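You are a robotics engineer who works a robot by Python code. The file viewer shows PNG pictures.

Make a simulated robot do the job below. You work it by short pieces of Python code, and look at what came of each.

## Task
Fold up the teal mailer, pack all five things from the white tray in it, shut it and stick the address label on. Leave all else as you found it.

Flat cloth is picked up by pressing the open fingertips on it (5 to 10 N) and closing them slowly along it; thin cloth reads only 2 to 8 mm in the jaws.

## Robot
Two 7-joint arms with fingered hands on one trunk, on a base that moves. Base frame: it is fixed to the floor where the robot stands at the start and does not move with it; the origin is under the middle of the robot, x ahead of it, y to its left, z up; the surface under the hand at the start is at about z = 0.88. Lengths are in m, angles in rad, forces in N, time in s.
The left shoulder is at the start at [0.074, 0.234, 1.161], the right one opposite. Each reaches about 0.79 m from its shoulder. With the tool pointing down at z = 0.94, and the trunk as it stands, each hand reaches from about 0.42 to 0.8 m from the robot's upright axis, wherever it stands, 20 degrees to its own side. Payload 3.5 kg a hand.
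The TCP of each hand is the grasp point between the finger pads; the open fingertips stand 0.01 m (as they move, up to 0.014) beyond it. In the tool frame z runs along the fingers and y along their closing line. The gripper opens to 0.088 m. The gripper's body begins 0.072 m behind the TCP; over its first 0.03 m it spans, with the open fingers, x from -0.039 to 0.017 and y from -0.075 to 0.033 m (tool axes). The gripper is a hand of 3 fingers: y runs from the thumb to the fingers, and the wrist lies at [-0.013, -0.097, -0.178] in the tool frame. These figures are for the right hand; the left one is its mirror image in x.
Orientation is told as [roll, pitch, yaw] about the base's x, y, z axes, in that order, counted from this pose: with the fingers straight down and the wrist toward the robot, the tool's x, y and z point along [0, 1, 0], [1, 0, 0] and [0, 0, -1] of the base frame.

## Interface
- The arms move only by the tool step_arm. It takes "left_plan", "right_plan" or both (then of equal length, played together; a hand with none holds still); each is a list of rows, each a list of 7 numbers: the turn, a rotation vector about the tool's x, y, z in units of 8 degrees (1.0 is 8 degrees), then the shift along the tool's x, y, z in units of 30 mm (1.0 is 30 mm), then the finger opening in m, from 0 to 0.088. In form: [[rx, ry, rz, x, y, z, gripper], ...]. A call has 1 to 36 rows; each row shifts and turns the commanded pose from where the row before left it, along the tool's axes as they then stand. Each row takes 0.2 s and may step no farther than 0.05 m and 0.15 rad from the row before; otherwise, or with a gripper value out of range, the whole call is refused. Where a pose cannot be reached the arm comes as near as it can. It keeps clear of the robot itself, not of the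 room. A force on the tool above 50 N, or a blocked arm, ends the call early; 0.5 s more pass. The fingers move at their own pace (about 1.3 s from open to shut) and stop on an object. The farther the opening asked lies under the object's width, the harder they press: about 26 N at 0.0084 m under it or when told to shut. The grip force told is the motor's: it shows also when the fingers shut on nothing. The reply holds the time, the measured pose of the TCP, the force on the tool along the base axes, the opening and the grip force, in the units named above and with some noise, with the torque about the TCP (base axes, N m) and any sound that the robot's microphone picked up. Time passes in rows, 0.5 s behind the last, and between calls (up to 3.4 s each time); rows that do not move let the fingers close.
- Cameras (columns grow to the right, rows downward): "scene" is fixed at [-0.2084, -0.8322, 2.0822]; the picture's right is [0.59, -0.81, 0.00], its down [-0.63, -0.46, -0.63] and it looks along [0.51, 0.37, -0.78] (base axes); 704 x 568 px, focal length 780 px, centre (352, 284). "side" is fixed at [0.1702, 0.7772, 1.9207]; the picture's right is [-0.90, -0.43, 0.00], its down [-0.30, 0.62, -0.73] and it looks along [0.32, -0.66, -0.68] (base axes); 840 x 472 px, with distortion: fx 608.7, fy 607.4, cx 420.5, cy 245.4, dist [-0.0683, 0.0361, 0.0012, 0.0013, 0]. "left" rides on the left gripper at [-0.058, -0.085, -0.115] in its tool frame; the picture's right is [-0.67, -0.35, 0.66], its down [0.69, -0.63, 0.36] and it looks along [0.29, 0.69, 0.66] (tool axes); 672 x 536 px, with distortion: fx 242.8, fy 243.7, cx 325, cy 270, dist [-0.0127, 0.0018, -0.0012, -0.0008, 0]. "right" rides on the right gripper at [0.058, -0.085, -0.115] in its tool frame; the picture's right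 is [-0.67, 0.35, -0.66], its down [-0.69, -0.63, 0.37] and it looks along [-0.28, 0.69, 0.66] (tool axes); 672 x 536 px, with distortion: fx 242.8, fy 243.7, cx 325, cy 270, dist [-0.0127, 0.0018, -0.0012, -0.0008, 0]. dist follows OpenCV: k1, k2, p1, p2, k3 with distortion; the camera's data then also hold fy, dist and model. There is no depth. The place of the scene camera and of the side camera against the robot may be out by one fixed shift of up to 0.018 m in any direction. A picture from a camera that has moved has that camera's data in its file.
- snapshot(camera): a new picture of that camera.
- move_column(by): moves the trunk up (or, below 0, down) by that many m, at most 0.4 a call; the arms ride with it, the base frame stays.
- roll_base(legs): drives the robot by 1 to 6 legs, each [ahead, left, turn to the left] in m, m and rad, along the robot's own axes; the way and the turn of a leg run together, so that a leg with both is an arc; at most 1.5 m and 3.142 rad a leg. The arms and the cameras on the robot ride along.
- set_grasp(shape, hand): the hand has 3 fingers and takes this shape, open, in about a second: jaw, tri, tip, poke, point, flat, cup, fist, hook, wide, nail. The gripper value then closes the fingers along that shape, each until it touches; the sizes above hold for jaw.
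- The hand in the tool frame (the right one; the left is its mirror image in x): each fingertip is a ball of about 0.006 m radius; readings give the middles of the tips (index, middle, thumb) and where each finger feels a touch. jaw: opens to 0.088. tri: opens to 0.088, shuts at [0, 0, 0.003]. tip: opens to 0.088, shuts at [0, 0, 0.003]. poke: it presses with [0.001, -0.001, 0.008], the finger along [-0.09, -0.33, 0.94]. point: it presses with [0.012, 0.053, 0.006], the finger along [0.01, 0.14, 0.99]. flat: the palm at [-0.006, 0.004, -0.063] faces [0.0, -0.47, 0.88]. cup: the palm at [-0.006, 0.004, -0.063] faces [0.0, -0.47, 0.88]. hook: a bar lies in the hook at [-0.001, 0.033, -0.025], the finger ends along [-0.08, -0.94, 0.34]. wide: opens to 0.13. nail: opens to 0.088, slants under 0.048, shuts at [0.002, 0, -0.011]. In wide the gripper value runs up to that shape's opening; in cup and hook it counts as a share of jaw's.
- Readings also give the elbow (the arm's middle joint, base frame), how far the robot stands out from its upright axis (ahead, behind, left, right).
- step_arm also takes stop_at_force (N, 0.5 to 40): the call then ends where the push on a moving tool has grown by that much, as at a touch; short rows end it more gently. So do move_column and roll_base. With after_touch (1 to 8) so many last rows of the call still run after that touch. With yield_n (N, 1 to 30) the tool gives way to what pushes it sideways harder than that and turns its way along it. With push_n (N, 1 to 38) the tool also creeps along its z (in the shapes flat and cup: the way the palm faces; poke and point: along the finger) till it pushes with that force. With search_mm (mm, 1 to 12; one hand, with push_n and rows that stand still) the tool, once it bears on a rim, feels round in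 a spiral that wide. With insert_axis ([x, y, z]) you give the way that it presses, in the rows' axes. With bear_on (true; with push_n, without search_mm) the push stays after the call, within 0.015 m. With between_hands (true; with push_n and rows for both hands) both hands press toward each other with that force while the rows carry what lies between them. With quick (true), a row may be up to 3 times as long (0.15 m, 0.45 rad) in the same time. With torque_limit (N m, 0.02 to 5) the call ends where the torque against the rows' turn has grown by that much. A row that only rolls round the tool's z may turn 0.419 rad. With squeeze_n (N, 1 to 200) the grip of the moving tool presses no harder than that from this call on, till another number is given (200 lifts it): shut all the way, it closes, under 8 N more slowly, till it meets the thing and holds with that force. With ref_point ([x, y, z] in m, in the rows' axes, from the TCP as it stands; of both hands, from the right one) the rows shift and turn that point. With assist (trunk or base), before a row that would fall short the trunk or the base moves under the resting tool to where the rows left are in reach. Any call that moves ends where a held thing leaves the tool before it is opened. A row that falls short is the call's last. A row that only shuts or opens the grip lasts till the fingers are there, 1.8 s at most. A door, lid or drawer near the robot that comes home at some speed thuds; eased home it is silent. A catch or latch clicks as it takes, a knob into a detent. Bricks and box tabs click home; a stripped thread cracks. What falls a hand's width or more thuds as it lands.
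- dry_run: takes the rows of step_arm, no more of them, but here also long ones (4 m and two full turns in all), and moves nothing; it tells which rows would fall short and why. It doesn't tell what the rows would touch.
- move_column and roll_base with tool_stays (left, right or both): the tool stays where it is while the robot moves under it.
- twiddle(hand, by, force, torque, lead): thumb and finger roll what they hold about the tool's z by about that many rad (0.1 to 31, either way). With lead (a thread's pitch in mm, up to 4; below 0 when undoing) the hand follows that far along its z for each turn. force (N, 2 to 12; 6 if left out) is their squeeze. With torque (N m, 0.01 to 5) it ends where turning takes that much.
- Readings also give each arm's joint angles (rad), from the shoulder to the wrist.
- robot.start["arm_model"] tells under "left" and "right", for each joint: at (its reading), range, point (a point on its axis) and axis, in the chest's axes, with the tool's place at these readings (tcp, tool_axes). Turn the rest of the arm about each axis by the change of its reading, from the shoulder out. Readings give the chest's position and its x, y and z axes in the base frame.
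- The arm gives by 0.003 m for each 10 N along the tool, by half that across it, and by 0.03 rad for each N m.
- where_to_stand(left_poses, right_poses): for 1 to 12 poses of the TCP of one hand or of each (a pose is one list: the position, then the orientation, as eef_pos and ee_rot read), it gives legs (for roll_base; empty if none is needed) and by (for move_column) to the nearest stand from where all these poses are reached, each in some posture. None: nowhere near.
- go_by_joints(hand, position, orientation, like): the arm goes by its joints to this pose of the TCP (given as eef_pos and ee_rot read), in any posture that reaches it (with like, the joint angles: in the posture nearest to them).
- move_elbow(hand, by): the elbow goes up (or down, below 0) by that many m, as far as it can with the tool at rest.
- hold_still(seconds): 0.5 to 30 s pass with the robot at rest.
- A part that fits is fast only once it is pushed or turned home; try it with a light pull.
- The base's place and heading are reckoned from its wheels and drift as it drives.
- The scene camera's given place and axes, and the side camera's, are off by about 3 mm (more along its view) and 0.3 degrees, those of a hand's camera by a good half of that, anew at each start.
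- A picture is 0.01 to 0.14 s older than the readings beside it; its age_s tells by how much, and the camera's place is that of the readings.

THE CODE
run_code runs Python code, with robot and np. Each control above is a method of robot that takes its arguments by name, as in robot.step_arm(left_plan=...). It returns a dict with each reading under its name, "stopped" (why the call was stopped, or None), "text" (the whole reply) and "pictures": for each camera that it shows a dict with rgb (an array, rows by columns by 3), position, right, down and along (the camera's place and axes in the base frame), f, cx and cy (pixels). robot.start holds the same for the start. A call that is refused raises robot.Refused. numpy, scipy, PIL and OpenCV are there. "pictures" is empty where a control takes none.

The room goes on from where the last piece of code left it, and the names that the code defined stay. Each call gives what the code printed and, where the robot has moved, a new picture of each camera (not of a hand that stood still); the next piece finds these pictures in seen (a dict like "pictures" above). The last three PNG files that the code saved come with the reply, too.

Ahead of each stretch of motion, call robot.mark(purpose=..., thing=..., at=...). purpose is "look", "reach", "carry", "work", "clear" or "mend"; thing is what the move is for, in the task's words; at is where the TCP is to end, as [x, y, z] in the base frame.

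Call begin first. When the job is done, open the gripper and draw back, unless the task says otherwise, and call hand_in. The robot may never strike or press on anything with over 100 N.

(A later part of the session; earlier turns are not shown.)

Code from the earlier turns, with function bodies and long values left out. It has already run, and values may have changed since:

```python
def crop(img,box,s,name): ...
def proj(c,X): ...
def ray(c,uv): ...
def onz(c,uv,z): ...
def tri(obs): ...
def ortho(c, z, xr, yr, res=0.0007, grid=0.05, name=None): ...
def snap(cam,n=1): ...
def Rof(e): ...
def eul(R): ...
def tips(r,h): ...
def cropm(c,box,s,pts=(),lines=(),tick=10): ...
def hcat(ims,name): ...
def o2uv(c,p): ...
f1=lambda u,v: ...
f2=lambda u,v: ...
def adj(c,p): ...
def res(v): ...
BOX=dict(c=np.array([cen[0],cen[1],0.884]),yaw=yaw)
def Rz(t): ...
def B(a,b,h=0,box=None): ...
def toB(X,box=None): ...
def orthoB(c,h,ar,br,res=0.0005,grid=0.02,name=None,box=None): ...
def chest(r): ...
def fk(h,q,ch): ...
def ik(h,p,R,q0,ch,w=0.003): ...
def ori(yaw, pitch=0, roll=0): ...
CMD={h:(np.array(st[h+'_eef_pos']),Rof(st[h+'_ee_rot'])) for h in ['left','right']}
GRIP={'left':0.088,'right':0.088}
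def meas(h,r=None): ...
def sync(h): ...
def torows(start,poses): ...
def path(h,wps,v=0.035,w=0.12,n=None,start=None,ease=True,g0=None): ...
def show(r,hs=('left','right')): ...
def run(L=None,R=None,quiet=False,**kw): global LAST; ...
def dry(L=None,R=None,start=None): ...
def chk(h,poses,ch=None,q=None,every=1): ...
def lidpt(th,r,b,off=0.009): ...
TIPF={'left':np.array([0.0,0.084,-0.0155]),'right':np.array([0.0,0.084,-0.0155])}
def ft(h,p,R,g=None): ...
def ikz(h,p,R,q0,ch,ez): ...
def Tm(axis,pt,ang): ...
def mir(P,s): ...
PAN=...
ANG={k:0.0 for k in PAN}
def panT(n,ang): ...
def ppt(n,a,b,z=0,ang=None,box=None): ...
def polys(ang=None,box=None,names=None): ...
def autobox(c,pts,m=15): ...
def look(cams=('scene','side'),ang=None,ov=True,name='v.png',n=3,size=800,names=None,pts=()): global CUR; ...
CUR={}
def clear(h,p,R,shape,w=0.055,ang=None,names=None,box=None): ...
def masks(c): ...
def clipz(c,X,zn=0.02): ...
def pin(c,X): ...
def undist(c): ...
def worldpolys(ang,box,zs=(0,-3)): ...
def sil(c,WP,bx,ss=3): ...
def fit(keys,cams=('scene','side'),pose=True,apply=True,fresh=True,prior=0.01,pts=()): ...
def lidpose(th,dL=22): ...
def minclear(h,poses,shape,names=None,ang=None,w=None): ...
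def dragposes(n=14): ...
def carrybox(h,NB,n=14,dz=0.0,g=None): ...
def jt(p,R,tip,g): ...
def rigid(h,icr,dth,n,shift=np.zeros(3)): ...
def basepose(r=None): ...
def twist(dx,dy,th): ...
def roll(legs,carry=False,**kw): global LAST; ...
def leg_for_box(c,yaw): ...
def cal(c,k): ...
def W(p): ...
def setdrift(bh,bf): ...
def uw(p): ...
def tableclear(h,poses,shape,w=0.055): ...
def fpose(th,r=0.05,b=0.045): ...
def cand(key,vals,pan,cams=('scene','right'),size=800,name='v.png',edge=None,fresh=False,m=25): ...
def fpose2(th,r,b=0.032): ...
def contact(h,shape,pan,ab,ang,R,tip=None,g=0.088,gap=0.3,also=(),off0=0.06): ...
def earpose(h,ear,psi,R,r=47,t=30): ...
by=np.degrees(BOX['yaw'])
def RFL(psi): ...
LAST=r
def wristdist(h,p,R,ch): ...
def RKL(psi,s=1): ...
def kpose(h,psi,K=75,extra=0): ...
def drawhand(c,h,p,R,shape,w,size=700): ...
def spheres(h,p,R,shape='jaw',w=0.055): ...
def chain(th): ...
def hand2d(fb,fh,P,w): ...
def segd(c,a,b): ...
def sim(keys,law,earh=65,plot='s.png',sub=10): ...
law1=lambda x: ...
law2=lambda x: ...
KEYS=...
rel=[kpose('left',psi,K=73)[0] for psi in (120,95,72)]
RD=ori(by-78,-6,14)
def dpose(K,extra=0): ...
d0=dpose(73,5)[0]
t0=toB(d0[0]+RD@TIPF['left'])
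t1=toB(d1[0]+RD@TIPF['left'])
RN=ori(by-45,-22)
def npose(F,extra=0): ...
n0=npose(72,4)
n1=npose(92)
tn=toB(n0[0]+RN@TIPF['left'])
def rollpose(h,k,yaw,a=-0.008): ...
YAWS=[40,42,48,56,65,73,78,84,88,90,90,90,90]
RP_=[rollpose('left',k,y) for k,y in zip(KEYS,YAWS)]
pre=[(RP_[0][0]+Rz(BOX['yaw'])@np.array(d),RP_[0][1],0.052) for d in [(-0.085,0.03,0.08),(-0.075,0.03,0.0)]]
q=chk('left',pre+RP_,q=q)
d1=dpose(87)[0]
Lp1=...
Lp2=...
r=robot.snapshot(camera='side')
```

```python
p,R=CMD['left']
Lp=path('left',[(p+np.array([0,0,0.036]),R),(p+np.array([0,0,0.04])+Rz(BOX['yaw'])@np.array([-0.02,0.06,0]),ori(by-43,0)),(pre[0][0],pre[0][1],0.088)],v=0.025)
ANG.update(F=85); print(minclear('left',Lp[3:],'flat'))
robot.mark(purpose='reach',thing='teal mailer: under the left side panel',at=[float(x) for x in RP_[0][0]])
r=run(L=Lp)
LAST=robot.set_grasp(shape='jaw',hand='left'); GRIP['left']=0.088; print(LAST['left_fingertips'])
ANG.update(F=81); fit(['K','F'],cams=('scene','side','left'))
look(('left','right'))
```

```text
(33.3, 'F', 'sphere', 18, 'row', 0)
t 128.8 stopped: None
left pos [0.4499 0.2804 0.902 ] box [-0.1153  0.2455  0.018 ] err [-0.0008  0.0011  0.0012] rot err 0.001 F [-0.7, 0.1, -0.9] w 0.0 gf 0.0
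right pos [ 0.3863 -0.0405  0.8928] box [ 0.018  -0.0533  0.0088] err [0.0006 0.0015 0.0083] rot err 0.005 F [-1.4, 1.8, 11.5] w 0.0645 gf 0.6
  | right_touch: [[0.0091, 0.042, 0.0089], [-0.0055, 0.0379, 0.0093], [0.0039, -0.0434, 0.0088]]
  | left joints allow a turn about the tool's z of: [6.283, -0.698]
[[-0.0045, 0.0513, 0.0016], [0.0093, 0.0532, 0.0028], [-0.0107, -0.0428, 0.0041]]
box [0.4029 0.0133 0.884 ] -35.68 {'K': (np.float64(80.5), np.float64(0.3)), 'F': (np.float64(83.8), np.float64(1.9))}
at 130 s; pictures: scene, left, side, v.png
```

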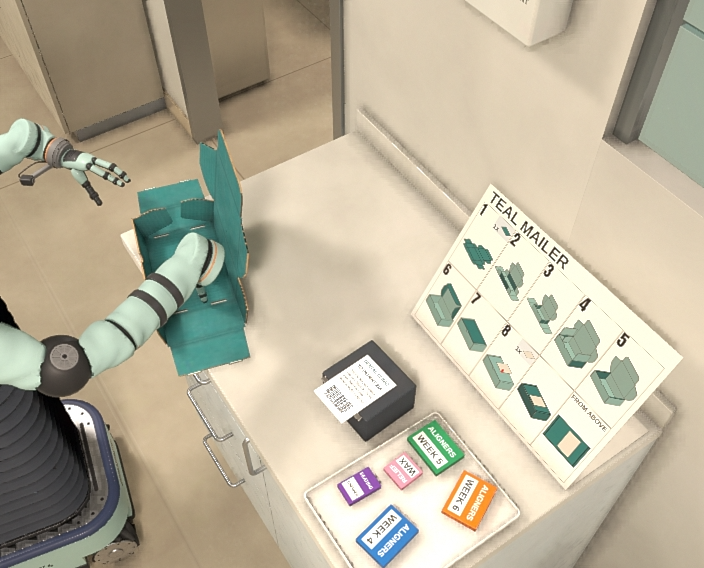

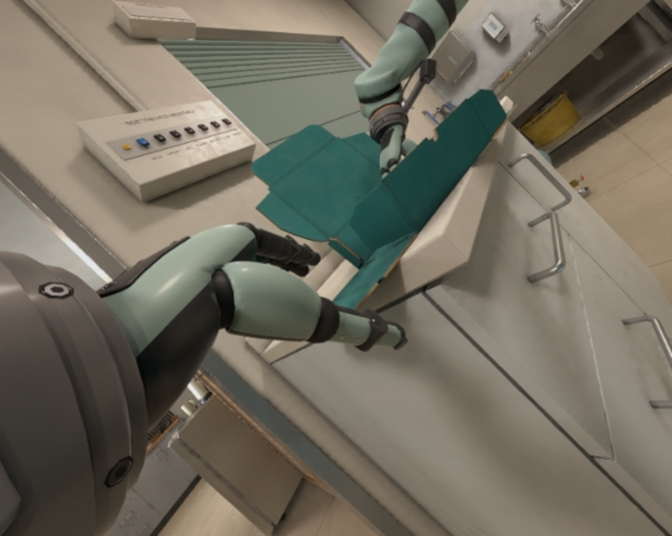

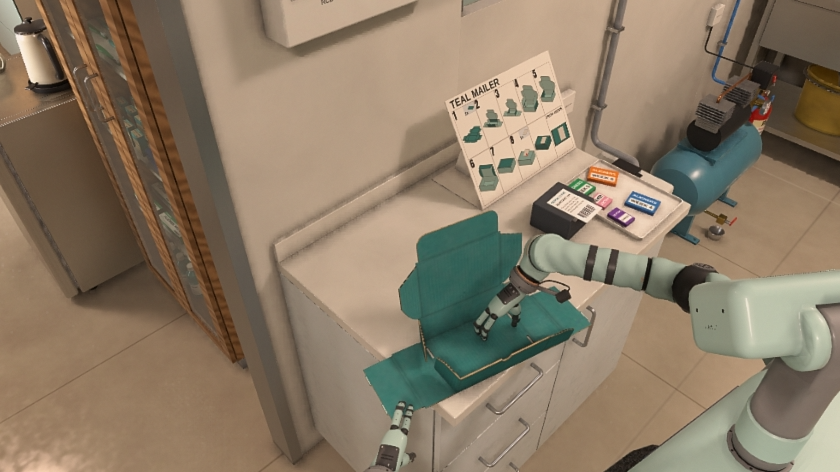

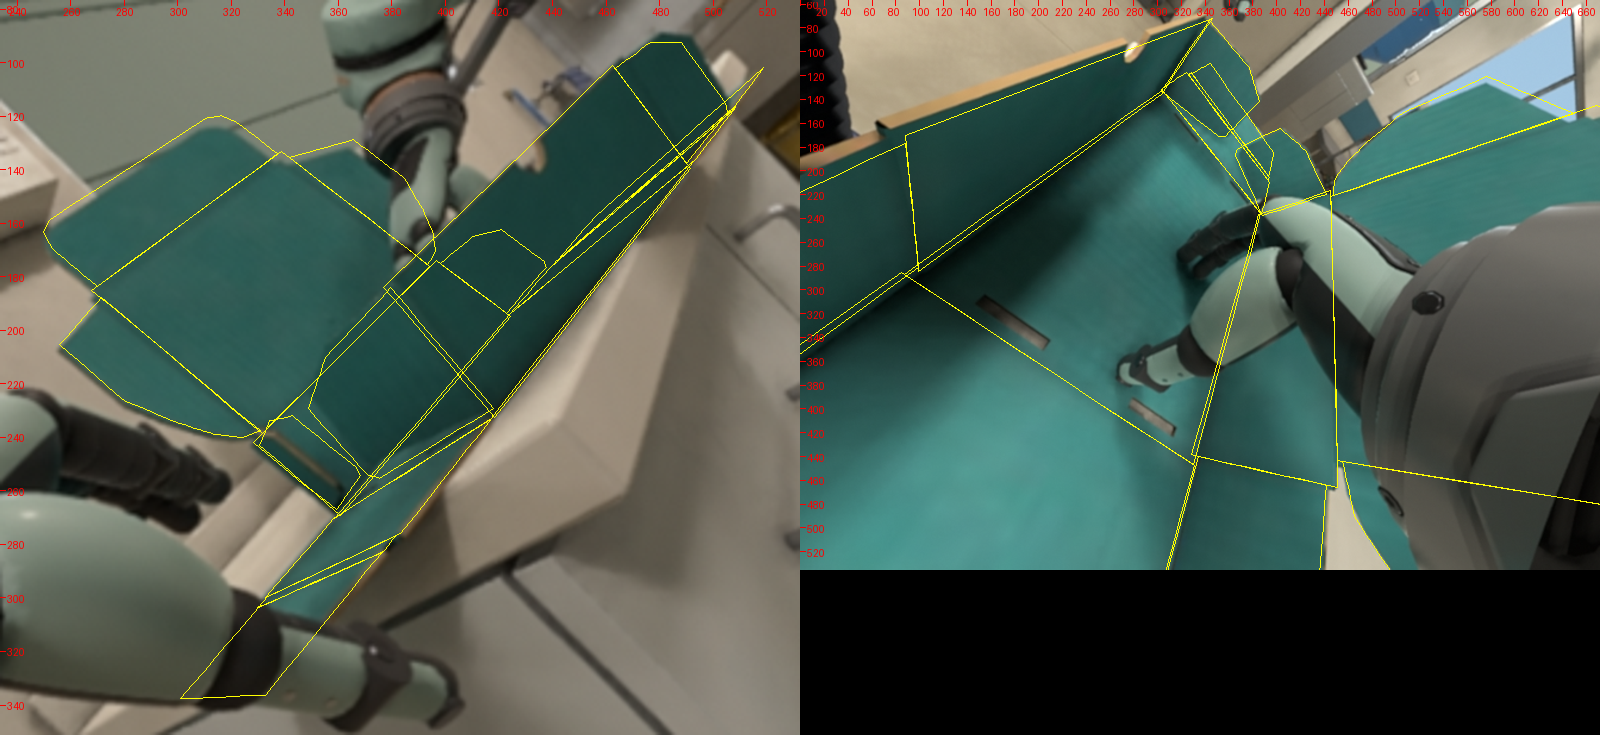

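```python
by=np.degrees(BOX['yaw']); ANG.update(F=81)
fit(['K','lid','dL'],cams=('scene','side','left','right'),pose=False)
Pd=np.array(PAN['dL'][3]); Q=np.concatenate([np.linspace(Pd[i],Pd[i+1],6) for i in range(len(Pd)-1)])
for x in Q[12:33:2]:
    v=toB(ppt('dL',x[0],x[1],0)); print(x.round(),(v*1000).round(1),'radius',round(np.hypot(v[1]-0.1085,v[2]+0.0015)*1000))
```

```text
box [0.4029 0.0133 0.884 ] -35.68 {'K': (np.float64(81.4), np.float64(0.8)), 'lid': (np.float64(-0.4), np.float64(1.2)), 'dL': (np.float64(22.7), np.float64(1.3))}
[155. 126.] [ 71.1 123.1  83.5] radius 86
[162. 131.] [ 70.3 127.6  90.5] radius 94
[169. 136.] [ 69.5 132.   97.5] radius 102
[172. 138.] [ 69.2 134.2 101. ] radius 106
[183. 144.] [ 68.6 139.7 112.5] radius 118
[194. 150.] [ 68.1 145.3 123.9] radius 131
[200. 153.] [ 67.8 148.  129.6] radius 137
[220. 153.] [ 70.9 148.  149.4] radius 156
[240. 153.] [ 74.1 148.  169.1] radius 175
[250. 153.] [ 75.6 148.  179. ] radius 185
[258. 130.] [ 85.5 127.2 185.5] radius 188
at 130 s; pictures: none, as the robot has not moved
```

```python
c=cal(snap('scene',8),'scene'); print(toB(c['position']))
L=[np.array([ppt(n,a,b,0) for a,b in PAN[n][3]+PAN[n][3][:1]]) for n in ['dL','iL','oL']]
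t=np.radians(np.arange(0,100,5)); L2=[np.array([B(0.0655,0.1085+0.1345*np.cos(x),0.1345*np.sin(x)) for x in t])]
hcat([cropm(c,(180,135,225,215),11,tick=10),cropm(c,(180,135,225,215),11,lines=L+L2,tick=10)],'c1.png')
```

```text
[ 0.002  -1.0385  1.1821]
at 130 s; pictures: c1.png
```

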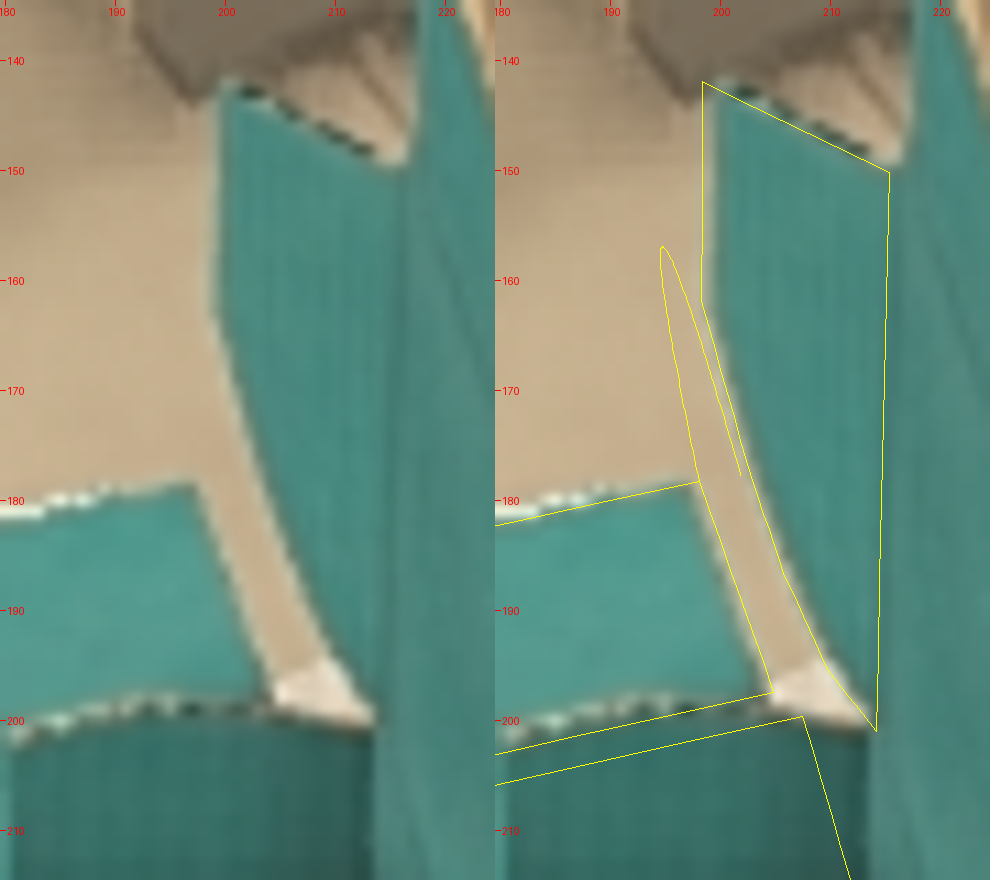

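```python
def quant(poses,g0,step=0.004):
    out=[]; g=g0
    for i,p in enumerate(poses):
        if abs(p[2]-g)>=step or (i==len(poses)-1 and abs(p[2]-g)>=0.003): g=p[2]
        out.append((p[0],p[1],g))
    return out
sync('left')
RP_=[rollpose('left',k,y) for k,y in zip(KEYS,YAWS)]
Qb=Rz(BOX['yaw'])
Lp=path('left',[(RP_[0][0]+Qb@np.array([-0.082,0.032,0.0]),RP_[0][1],0.052),(RP_[0][0]+Qb@np.array([-0.04,0.016,-0.01]),RP_[0][1],0.052),(RP_[0][0]+Qb@np.array([0,0,-0.006]),RP_[0][1],0.052)],v=0.024)
Lp=quant(Lp,0.088)
print(minclear('left',Lp,'jaw',['iL','oL']),tableclear('left',Lp,'jaw'))
Lp2=path('left',RP_[1:6],v=0.016,start=Lp[-1][:2],g0=0.052); print(len(Lp),len(Lp2)); dry(L=Lp+Lp2)
pr,Rr=CMD['right']; Rp=[(pr-np.array([0,0,d]),Rr,0.065) for d in (0.001,0.0025)]
r=run(L=Lp,R=Rp,quiet=True); print(r['stopped'],r['left_ft_force'],r['right_ft_force'])
if not r['stopped']:
    robot.mark(purpose='work',thing='teal mailer: raise the left side wall',at=[float(x) for x in Lp2[-1][0]])
    r=run(L=Lp2); ANG.update(oL=85,sL=12,iL=8,eFL=88,eKL=88)
    fit(['K','oL','sL'],cams=('scene','side','left','right'))
    look(('scene','right'))
```

```text
(-5.7, 'iL', 'sphere', 4, 'row', 9) (np.float64(0.0276), 'sphere', 12, 'row', 9)
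10 14
every row is in reach
left fingertips at the last pose, as now bent (base frame): [[0.45, 0.1, 0.999], [0.462, 0.093, 1.0], [0.464, 0.156, 0.927]]
None [0.4, -0.2, -0.5] [-0.6, 1.1, 16.4]
t 135.4 stopped: None
left pos [0.4651 0.13   0.9625] box [-0.0176  0.1311  0.0785] err [-0.0009  0.0004  0.0011] rot err 0.001 F [1.2, 1.8, -0.1] w 0.0516 gf 0.1
right pos [ 0.3864 -0.0405  0.8927] box [ 0.0179 -0.0533  0.0087] err [0.0007 0.0015 0.0107] rot err 0.003 F [-0.7, 1.6, 17.2] w 0.0646 gf 0.3
  | left_touch: [[-0.0075, 0.0344, 0.0099], -, -]
  | right_touch: [[0.0092, 0.0413, 0.0086], [-0.0059, 0.0378, 0.0096], [0.0042, -0.0426, 0.0088]]
  | left joints allow a turn about the tool's z of: [3.142, -2.793]
box [0.4033 0.0121 0.884 ] -35.71 {'K': (np.float64(73.6), np.float64(0.2)), 'oL': (np.float64(90.2), np.float64(2.2)), 'sL': (np.float64(6.9), np.float64(3.2))}
at 135 s; pictures: scene, left, side, v.png
```

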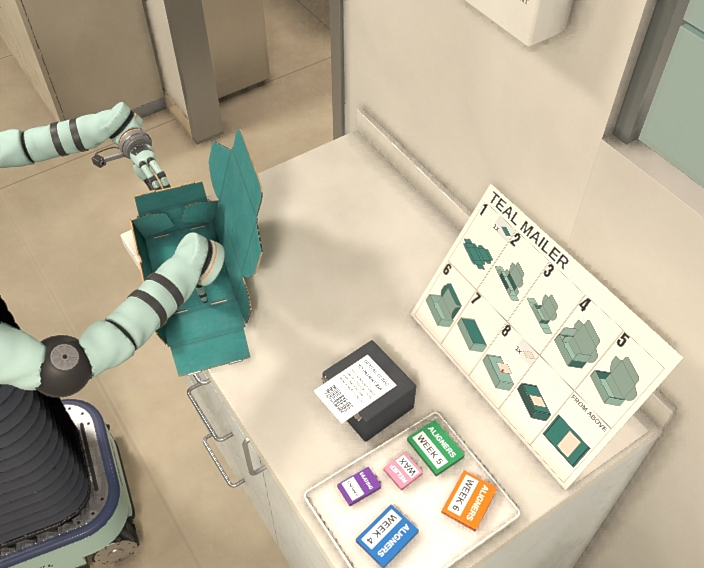

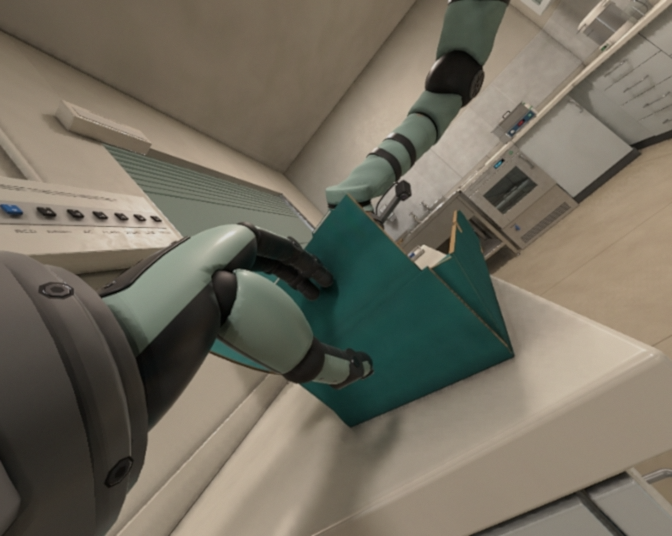

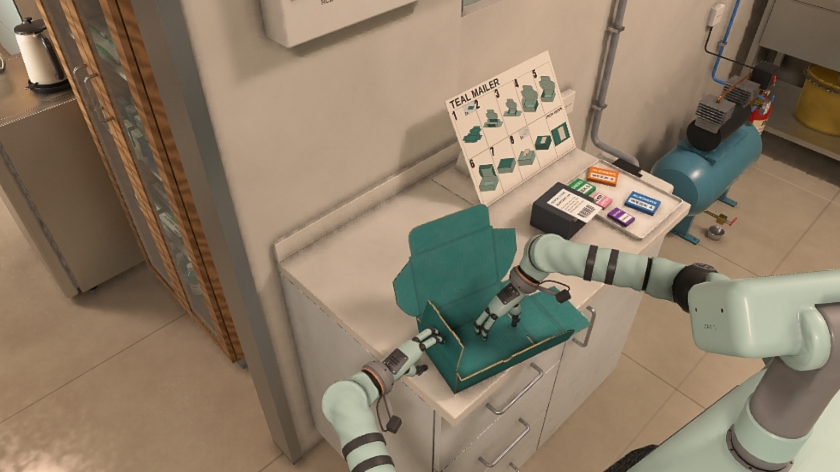

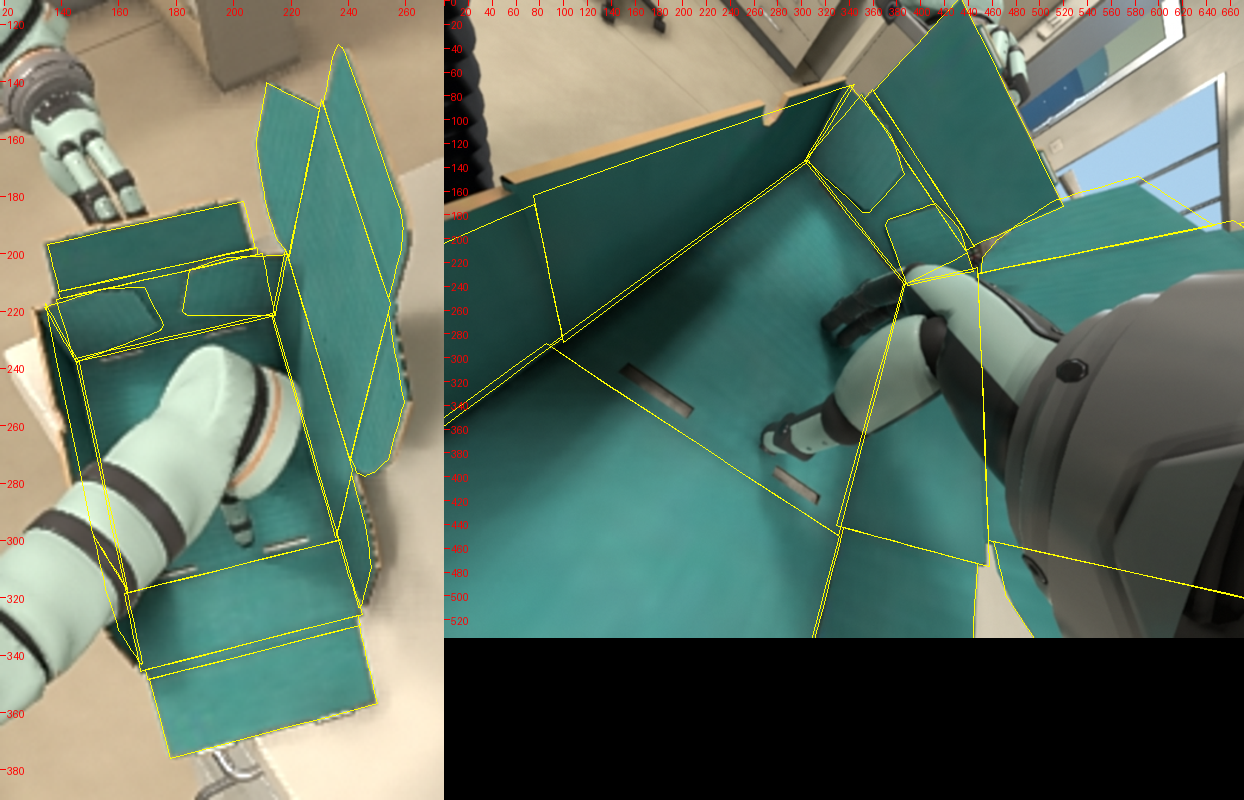

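```python
by=np.degrees(BOX['yaw'])
RP_=[rollpose('left',k,y) for k,y in zip(KEYS,YAWS)]
Lp=quant(path('left',RP_[6:10],v=0.010,w=0.08),0.052,0.0035); print([round(p[2],4) for p in Lp])
robot.mark(purpose='work',thing='teal mailer: roll the left inner wall in',at=[float(x) for x in RP_[-1][0]])
r=run(L=Lp); ANG.update(oL=90,sL=65,iL=60)
fit(['K','F'],cams=('scene','side','left','right'),pose=False)
look(('scene','right','left'),size=600)
```

```text
[0.052, 0.052, 0.052, 0.052, 0.0482, 0.0482, 0.0482, 0.0482, 0.0434, 0.0434, 0.0389, 0.0389]
t 138.4 stopped: stopped in row 12 (left hand): the force on the tool passed its limit at 52 N (the readings are from after the stop); the commanded pose is now the measured one
left pos [0.4518 0.0921 0.9533] box [-0.0073  0.0932  0.0693] err [0. 0. 0.] rot err 0.0 F [0.2, 3.3, 12.6] w 0.0382 gf 0.0
right pos [ 0.3868 -0.0413  0.8931] box [ 0.0178 -0.053   0.0091] err [0.0011 0.0007 0.0111] rot err 0.008 F [-0.3, 1.2, 7.0] w 0.0651 gf 0.6
  | left_touch: [-, [0.0066, 0.0254, 0.0114], -]
  | right_touch: [[0.0088, 0.0415, 0.01], [-0.0069, 0.0384, 0.0098], [0.0046, -0.0441, 0.0087]]
  | left joints allow a turn about the tool's z of: [0.698, -2.967]
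  | stops so far: 1, the hardest at 52 N
  | stopped in row 12 (left hand): the force on the tool passed its limit at 52 N (the readings are from after the stop); the commanded pose is now the measured one
box [0.4033 0.0121 0.884 ] -35.71 {'K': (np.float64(75.1), np.float64(0.2)), 'F': (np.float64(77.6), np.float64(0.2))}
at 138 s; hardest force stop 52 N; pictures: scene, left, side, v.png
```

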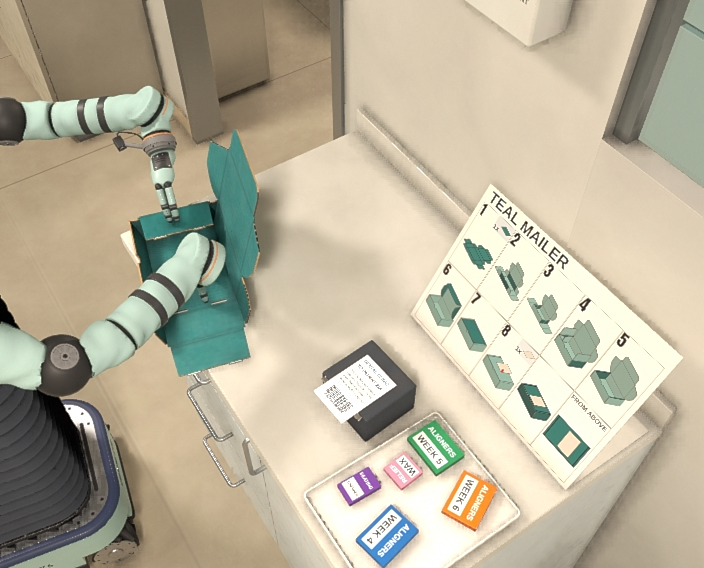

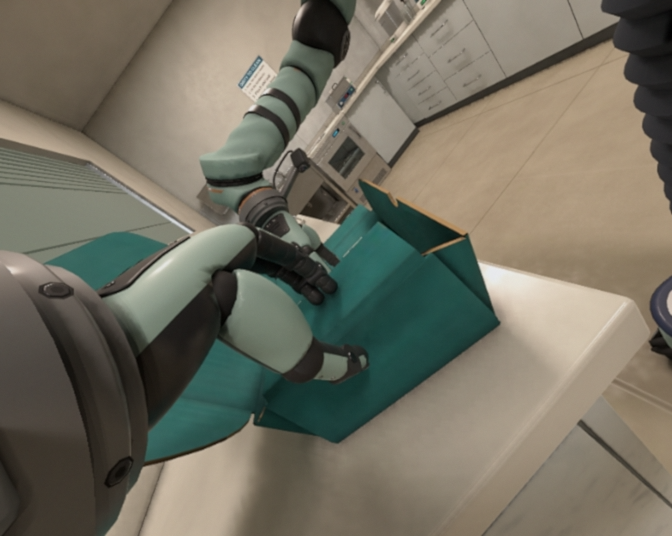

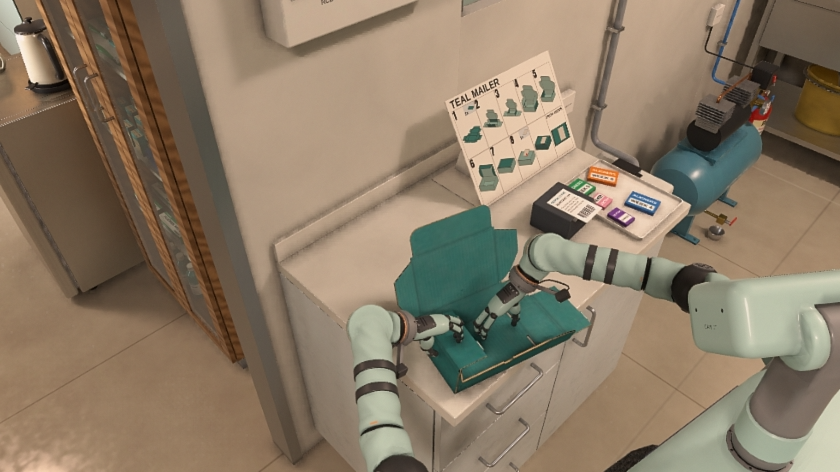

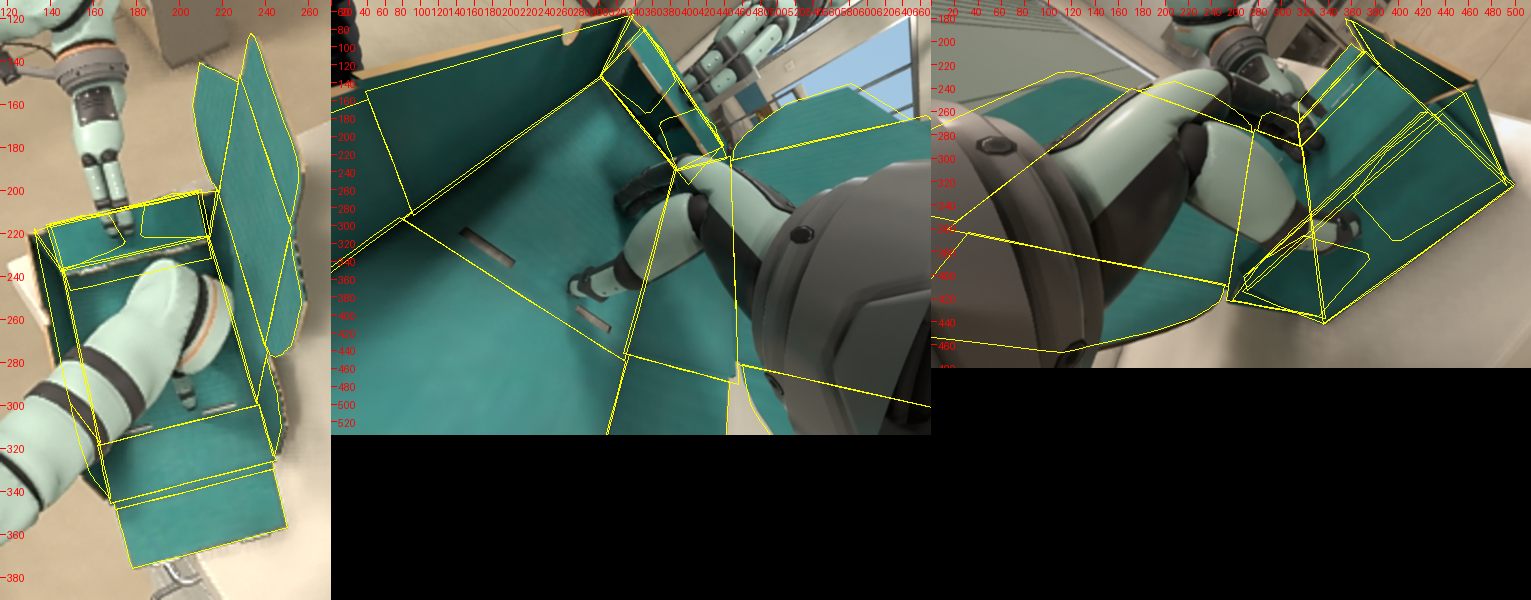

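```python
c=cal(snap('right',8),'right'); CUR['right']=c
im=c['rgb'].astype(float); c2=dict(c); c2['rgb']=np.clip((im/255)**0.55*300-20,0,255).astype(np.uint8)
cl=cal(snap('left',6),'left'); CUR['left']=cl
hcat([cropm(c2,(270,50,480,270),4.2,tick=20),cropm(cl,(230,170,520,460),3.2,tick=20)],'c1.png')
print(toB(tips(LAST,'left')))
```

```text
[[-0.012   0.0693  0.0737]
 [ 0.0004  0.0668  0.0746]
 [-0.007   0.117   0.0582]]
at 138 s; pictures: c1.png
```

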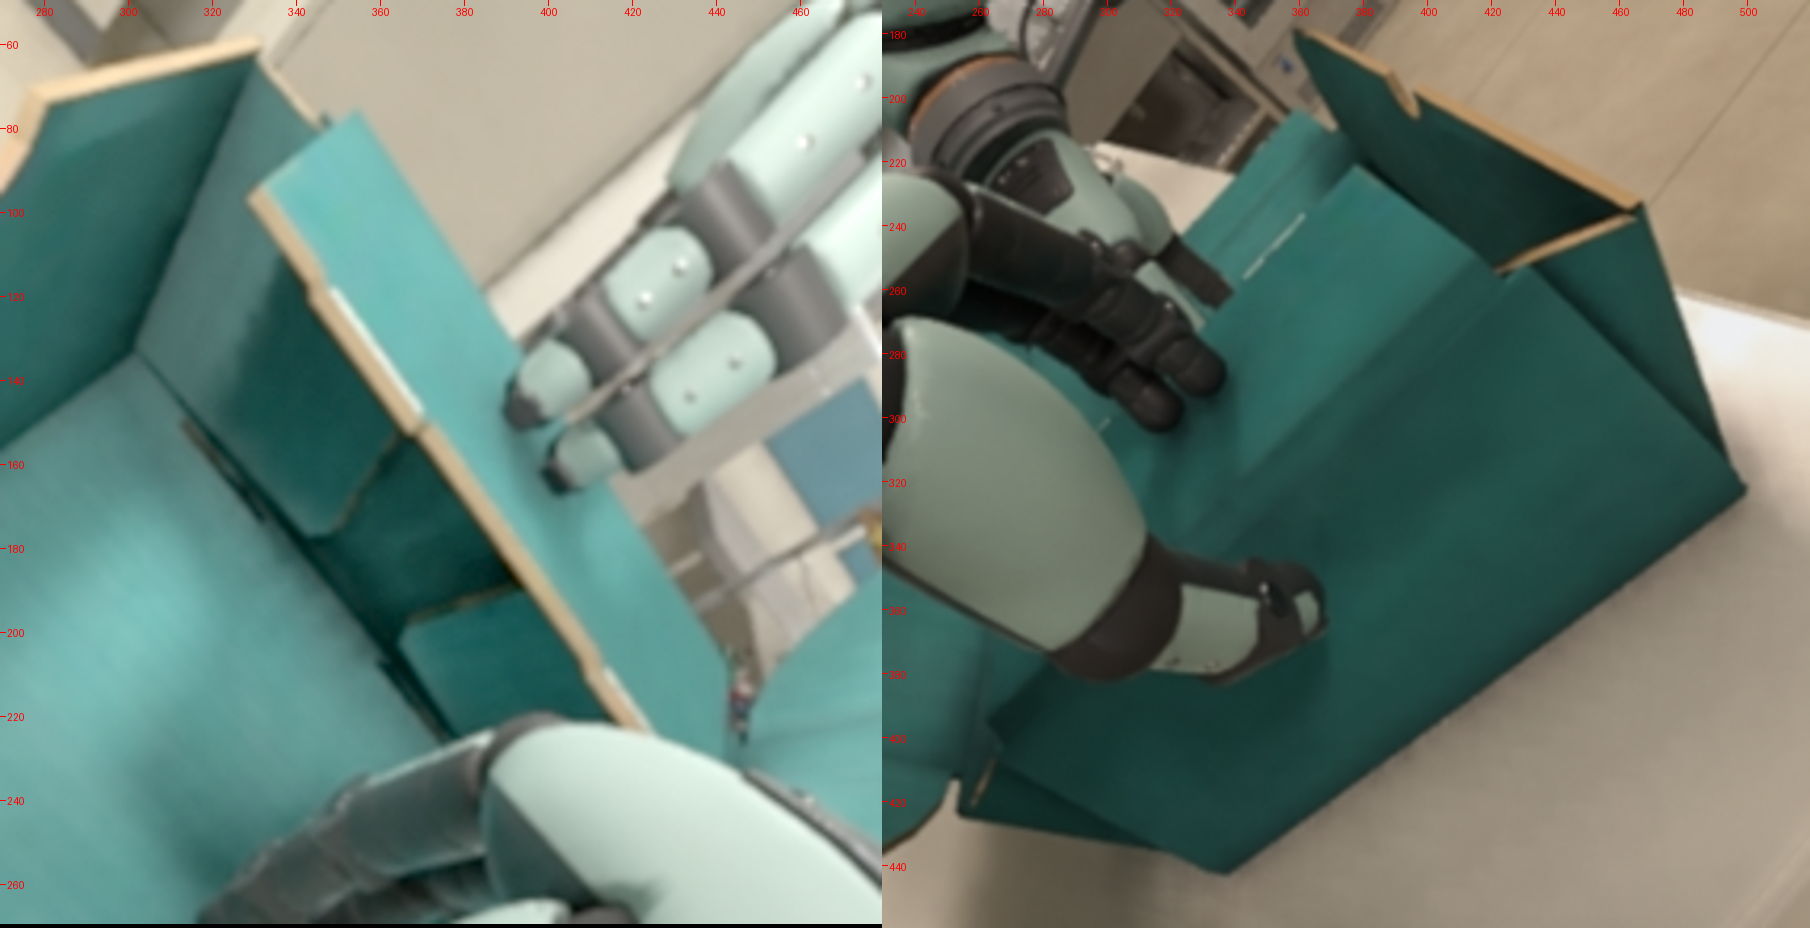

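```python
r=robot.hold_still(seconds=0.6); LAST=r; sync('left'); sync('right'); GRIP['left']=0.0389; show(r)
ANG.update(F=73,K=75,oL=90,sL=50,iL=45,eFL=100,eKL=100,eFR=0,eKR=0,lid=0)
fit(['K'],cams=('scene','side','left','right')); by=np.degrees(BOX['yaw'])
cand('F',[68,73,78],['F'],cams=('right','scene'),size=700)
def RFR(psi): return ori(by+np.interp(psi,[0,90,150],[62,82,96]),-22)
for psi in (-8,30,60,90,120,148):
    p,off,a=earpose('right','eFR',psi,RFR(psi),r=46); print(psi,round(off,3),toB(p[0]+p[1]@TIPF['right']),clear('right',*p[:2],'flat',ang=a,names=['eFR','F','oR','iR','dR','eKR']))
```

```text
t 139.0 stopped: None
left pos [0.4518 0.0909 0.9534] box [-0.0066  0.0923  0.0694] err [0. 0. 0.] rot err 0.0 F [-0.8, 2.2, 11.1] w 0.0391 gf 0.1
right pos [ 0.3863 -0.041   0.8931] box [ 0.0172 -0.0531  0.0091] err [0. 0. 0.] rot err 0.0 F [-0.4, -0.6, 7.0] w 0.0651 gf 0.1
  | left_mean force: [-0.11, 2.85, 12.19]
  | left_touch: [-, [0.0057, 0.0258, 0.0111], -]
  | right_mean force: [-0.62, 0.05, 6.46]
  | right_touch: [[0.0086, 0.0412, 0.0084], [-0.0058, 0.0384, 0.01], [0.0042, -0.0445, 0.0096]]
  | stops so far: 1, the hardest at 52 N
box [0.4054 0.0106 0.884 ] -35.63 {'K': (np.float64(75.5), np.float64(0.2))}
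-8 0.021 [-0.1044 -0.1478  0.0197] {'eFR': (-0.1, 16), 'F': (37.9, 18), 'oR': (21.9, 18), 'iR': (38.9, 18), 'dR': (185.5, 18), 'eKR': (159.2, 18)}
30 0.018 [-0.0714 -0.1531  0.0297] {'eFR': (0.0, 18), 'F': (40.0, 11), 'oR': (22.1, 18), 'iR': (34.0, 18), 'dR': (152.9, 18), 'eKR': (128.1, 18)}
60 0.016 [-0.0486 -0.1406  0.0367] {'eFR': (-0.0, 18), 'F': (36.3, 11), 'oR': (29.1, 18), 'iR': (48.8, 18), 'dR': (126.8, 18), 'eKR': (107.7, 18)}
90 0.013 [-0.0358 -0.1165  0.0406] {'eFR': (0.0, 18), 'F': (31.0, 26), 'oR': (33.0, 18), 'iR': (70.0, 11), 'dR': (109.7, 17), 'eKR': (96.7, 18)}
120 0.01 [-0.0376 -0.0894  0.0401] {'eFR': (-0.4, 11), 'F': (16.7, 26), 'oR': (39.3, 18), 'iR': (90.5, 10), 'dR': (105.2, 0), 'eKR': (100.9, 18)}
148 0.013 [-0.0471 -0.0721  0.0372] {'eFR': (0.0, 11), 'F': (8.2, 26), 'oR': (46.2, 11), 'iR': (101.0, 26), 'dR': (101.8, 0), 'eKR': (112.5, 15)}
at 139 s; pictures: scene, side, v.png
```

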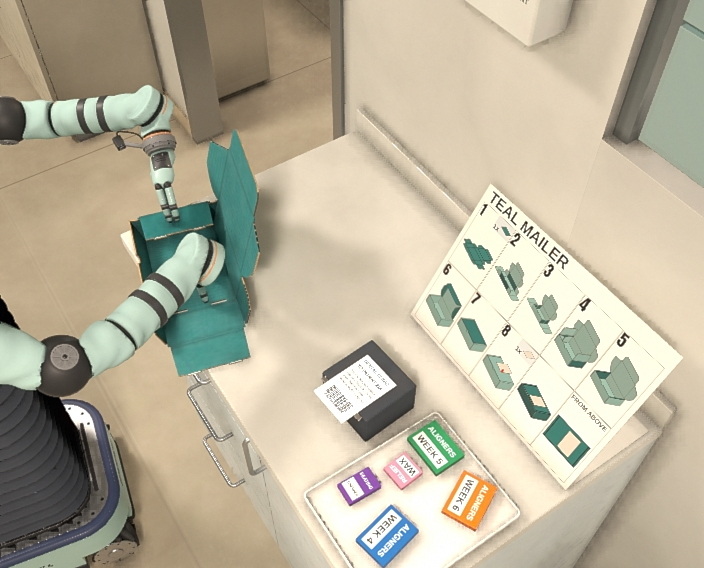

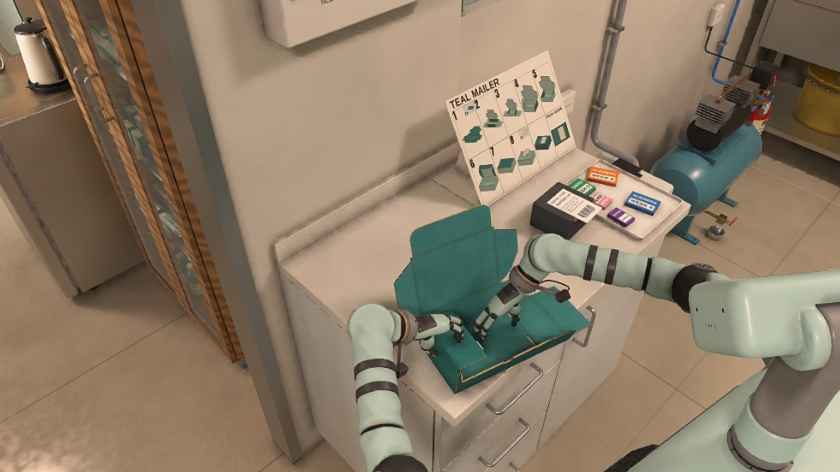

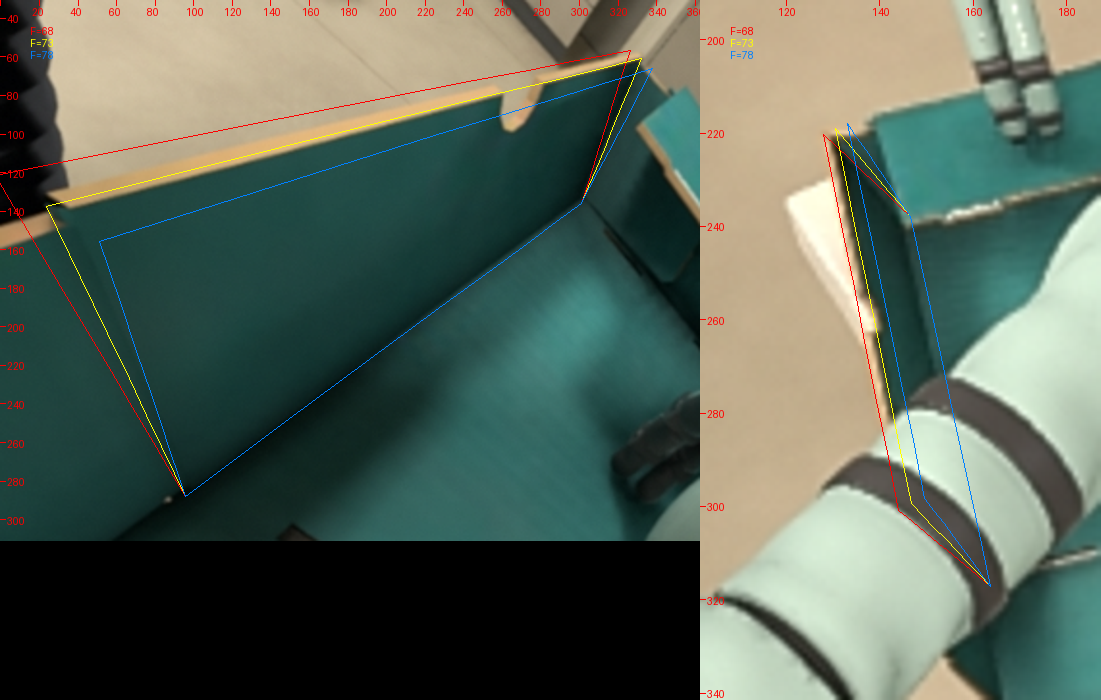

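```python
e0,_,_=earpose('right','eFR',-12,RFR(0),r=46)
up=e0[0]+np.array([0,0,0.06])
Rp=path('right',[(B(0.012,-0.062,0.06),CMD['right'][1],0.065),(B(-0.03,-0.125,0.108),ori(by+72,-12),0.08),(up,e0[1],0.088)],v=0.028)
print(minclear('right',Rp[2:],'jaw',['F','eFR','K','lid','dR','eKR','iL'])); chk('right',Rp+[e0],every=6)
robot.mark(purpose='reach',thing='teal mailer: right front ear',at=[float(x) for x in e0[0]])
r=run(R=quant(Rp,0.065)); 
LAST=robot.set_grasp(shape='flat',hand='right'); GRIP['right']=0.088
fit(['K'],cams=('scene','side','left','right')); by=np.degrees(BOX['yaw']); show(LAST)
```

```text
(22.9, 'eFR', 'sphere', 12, 'row', 7)
0 err 0.000 0.00 [ 0.99  0.61 -0.87  1.18  1.93 -1.28 -0.61] elbow [ 0.045 -0.122  1.107]
6 err 0.000 0.00 [ 1.08  1.01 -0.97  1.71  1.91 -1.42  0.11] elbow [-0.024 -0.183  1.184]
12 err 0.000 0.00 [ 0.93  1.36 -1.    2.14  1.84 -1.4   0.38] elbow [-0.125 -0.201  1.221]
13 err 0.000 0.00 [ 0.82  1.28 -1.04  2.08  1.66 -1.31  0.34] elbow [-0.122 -0.196  1.185]
t 142.8 stopped: None
left pos [0.451  0.0903 0.9531] box [-0.0094  0.0913  0.0691] err [-0.0008 -0.0006 -0.0003] rot err 0.004 F [0.4, 1.4, 10.7] w 0.0403 gf 0.1
right pos [ 0.1604 -0.0849  0.9751] box [-0.1435 -0.2204  0.0911] err [ 0.0027 -0.0029 -0.0045] rot err 0.002 F [0.3, -0.1, 0.5] w 0.0853 gf 0.0
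  | left_touch: [-, [0.0063, 0.0262, 0.0103], -]
  | right joints allow a turn about the tool's z of: [1.571, -1.571]
  | stops so far: 1, the hardest at 52 N
box [0.4038 0.0105 0.884 ] -35.6 {'K': (np.float64(75.2), np.float64(0.2))}
t 143.7 stopped: None
left pos [0.45   0.0903 0.9529] box [-0.0089  0.0918  0.0689] err [-0.0018 -0.0006 -0.0005] rot err 0.001 F [0.1, 1.4, 10.7] w 0.0411 gf 0.0
right pos [ 0.1603 -0.0849  0.9751] box [-0.1425 -0.2193  0.0911] err [ 0.0026 -0.0029 -0.0045] rot err 0.002 F [0.1, 0.1, 0.3] w 0.0 gf 0.0
  | left_touch: [-, [0.0074, 0.0255, 0.0098], -]
  | stops so far: 1, the hardest at 52 N
at 144 s; pictures: scene, right, side
```

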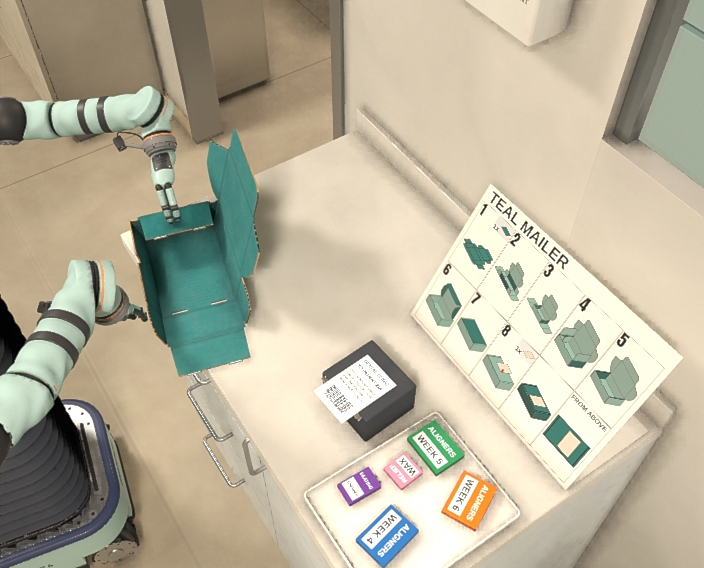

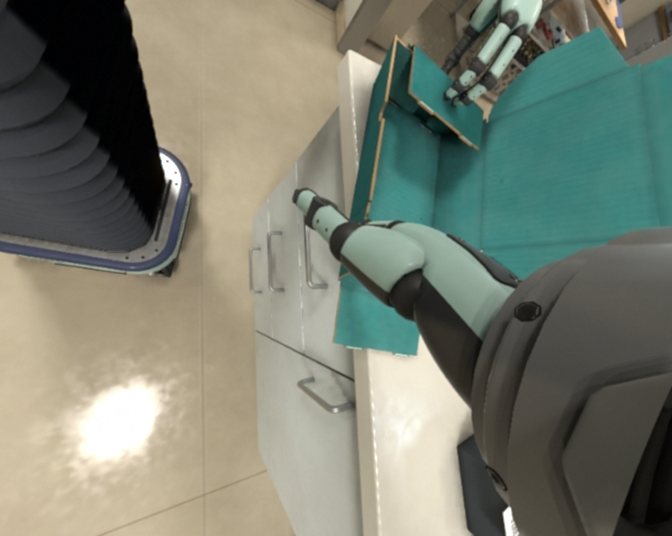

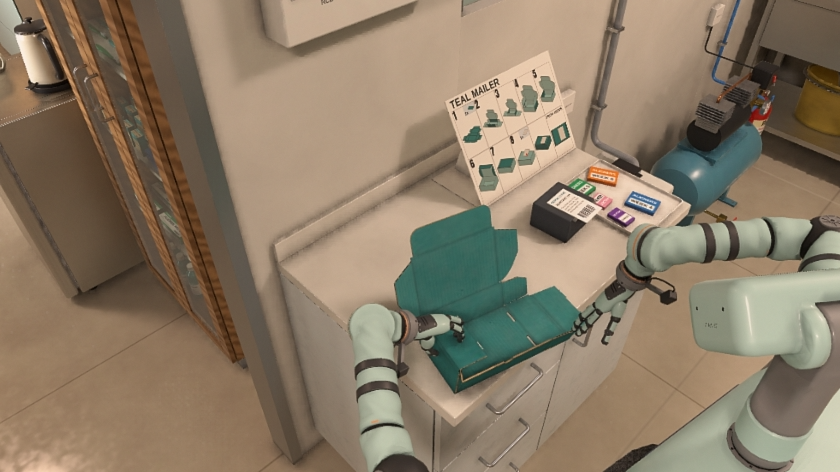

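```python
sync('right')
wp=[earpose('right','eFR',-10,RFR(0),r=46)[0]]+[earpose('right','eFR',psi,RFR(psi),r=46)[0] for psi in list(range(10,131,15))+[147]]
Rp=path('right',wp[:1],v=0.02); Rp+=path('right',wp[1:],v=0.012,start=wp[0][:2])
print(minclear('right',Rp,'flat',['F','oR','iR','base','iL','dR']),tableclear('right',Rp,'flat')); dry(R=Rp)
robot.mark(purpose='work',thing='teal mailer: fold the right front ear in',at=[float(x) for x in Rp[-1][0]])
r=run(R=Rp); ANG.update(eFR=140)
fit(['K'],cams=('scene','side','left','right')); by=np.degrees(BOX['yaw'])
cand('eFR',[130,140,150],['eFR','F'],cams=('scene','side'),size=700)
```

```text
(8.6, 'F', 'sphere', 26, 'row', 20) (np.float64(0.0301), 'sphere', 18, 'row', 10)
every row is in reach
right fingertips at the last pose, as now bent (base frame): [[0.312, -0.021, 0.924], [0.332, -0.023, 0.919], [0.272, -0.025, 0.957]]
t 147.9 stopped: stopped in row 19 (right hand): the force on the tool passed its limit at 52 N (the readings are from after the stop); the commanded pose is now the measured one
left pos [0.4547 0.0891 0.9496] box [-0.0044  0.0935  0.0656] err [ 0.0029 -0.0018 -0.0038] rot err 0.008 F [1.4, -0.8, 5.8] w 0.0428 gf 0.1
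right pos [ 0.2695 -0.1152  0.9594] box [-0.0361 -0.1804  0.0754] err [0. 0. 0.] rot err 0.0 F [0.3, 1.2, 0.7] w 0.0 gf 0.1
  | left_touch: [[-0.0071, 0.0279, 0.01], [0.007, 0.0288, 0.0096], -]
  | right joints allow a turn about the tool's z of: [2.269, -1.396]
  | stops so far: 2, the hardest at 52 N
  | stopped in row 19 (right hand): the force on the tool passed its limit at 52 N (the readings are from after the stop); the commanded pose is now the measured one
box [0.41   0.0084 0.884 ] -36.83 {'K': (np.float64(77.8), np.float64(0.2))}
at 148 s; hardest force stop 52 N; pictures: scene, right, side, v.png
```

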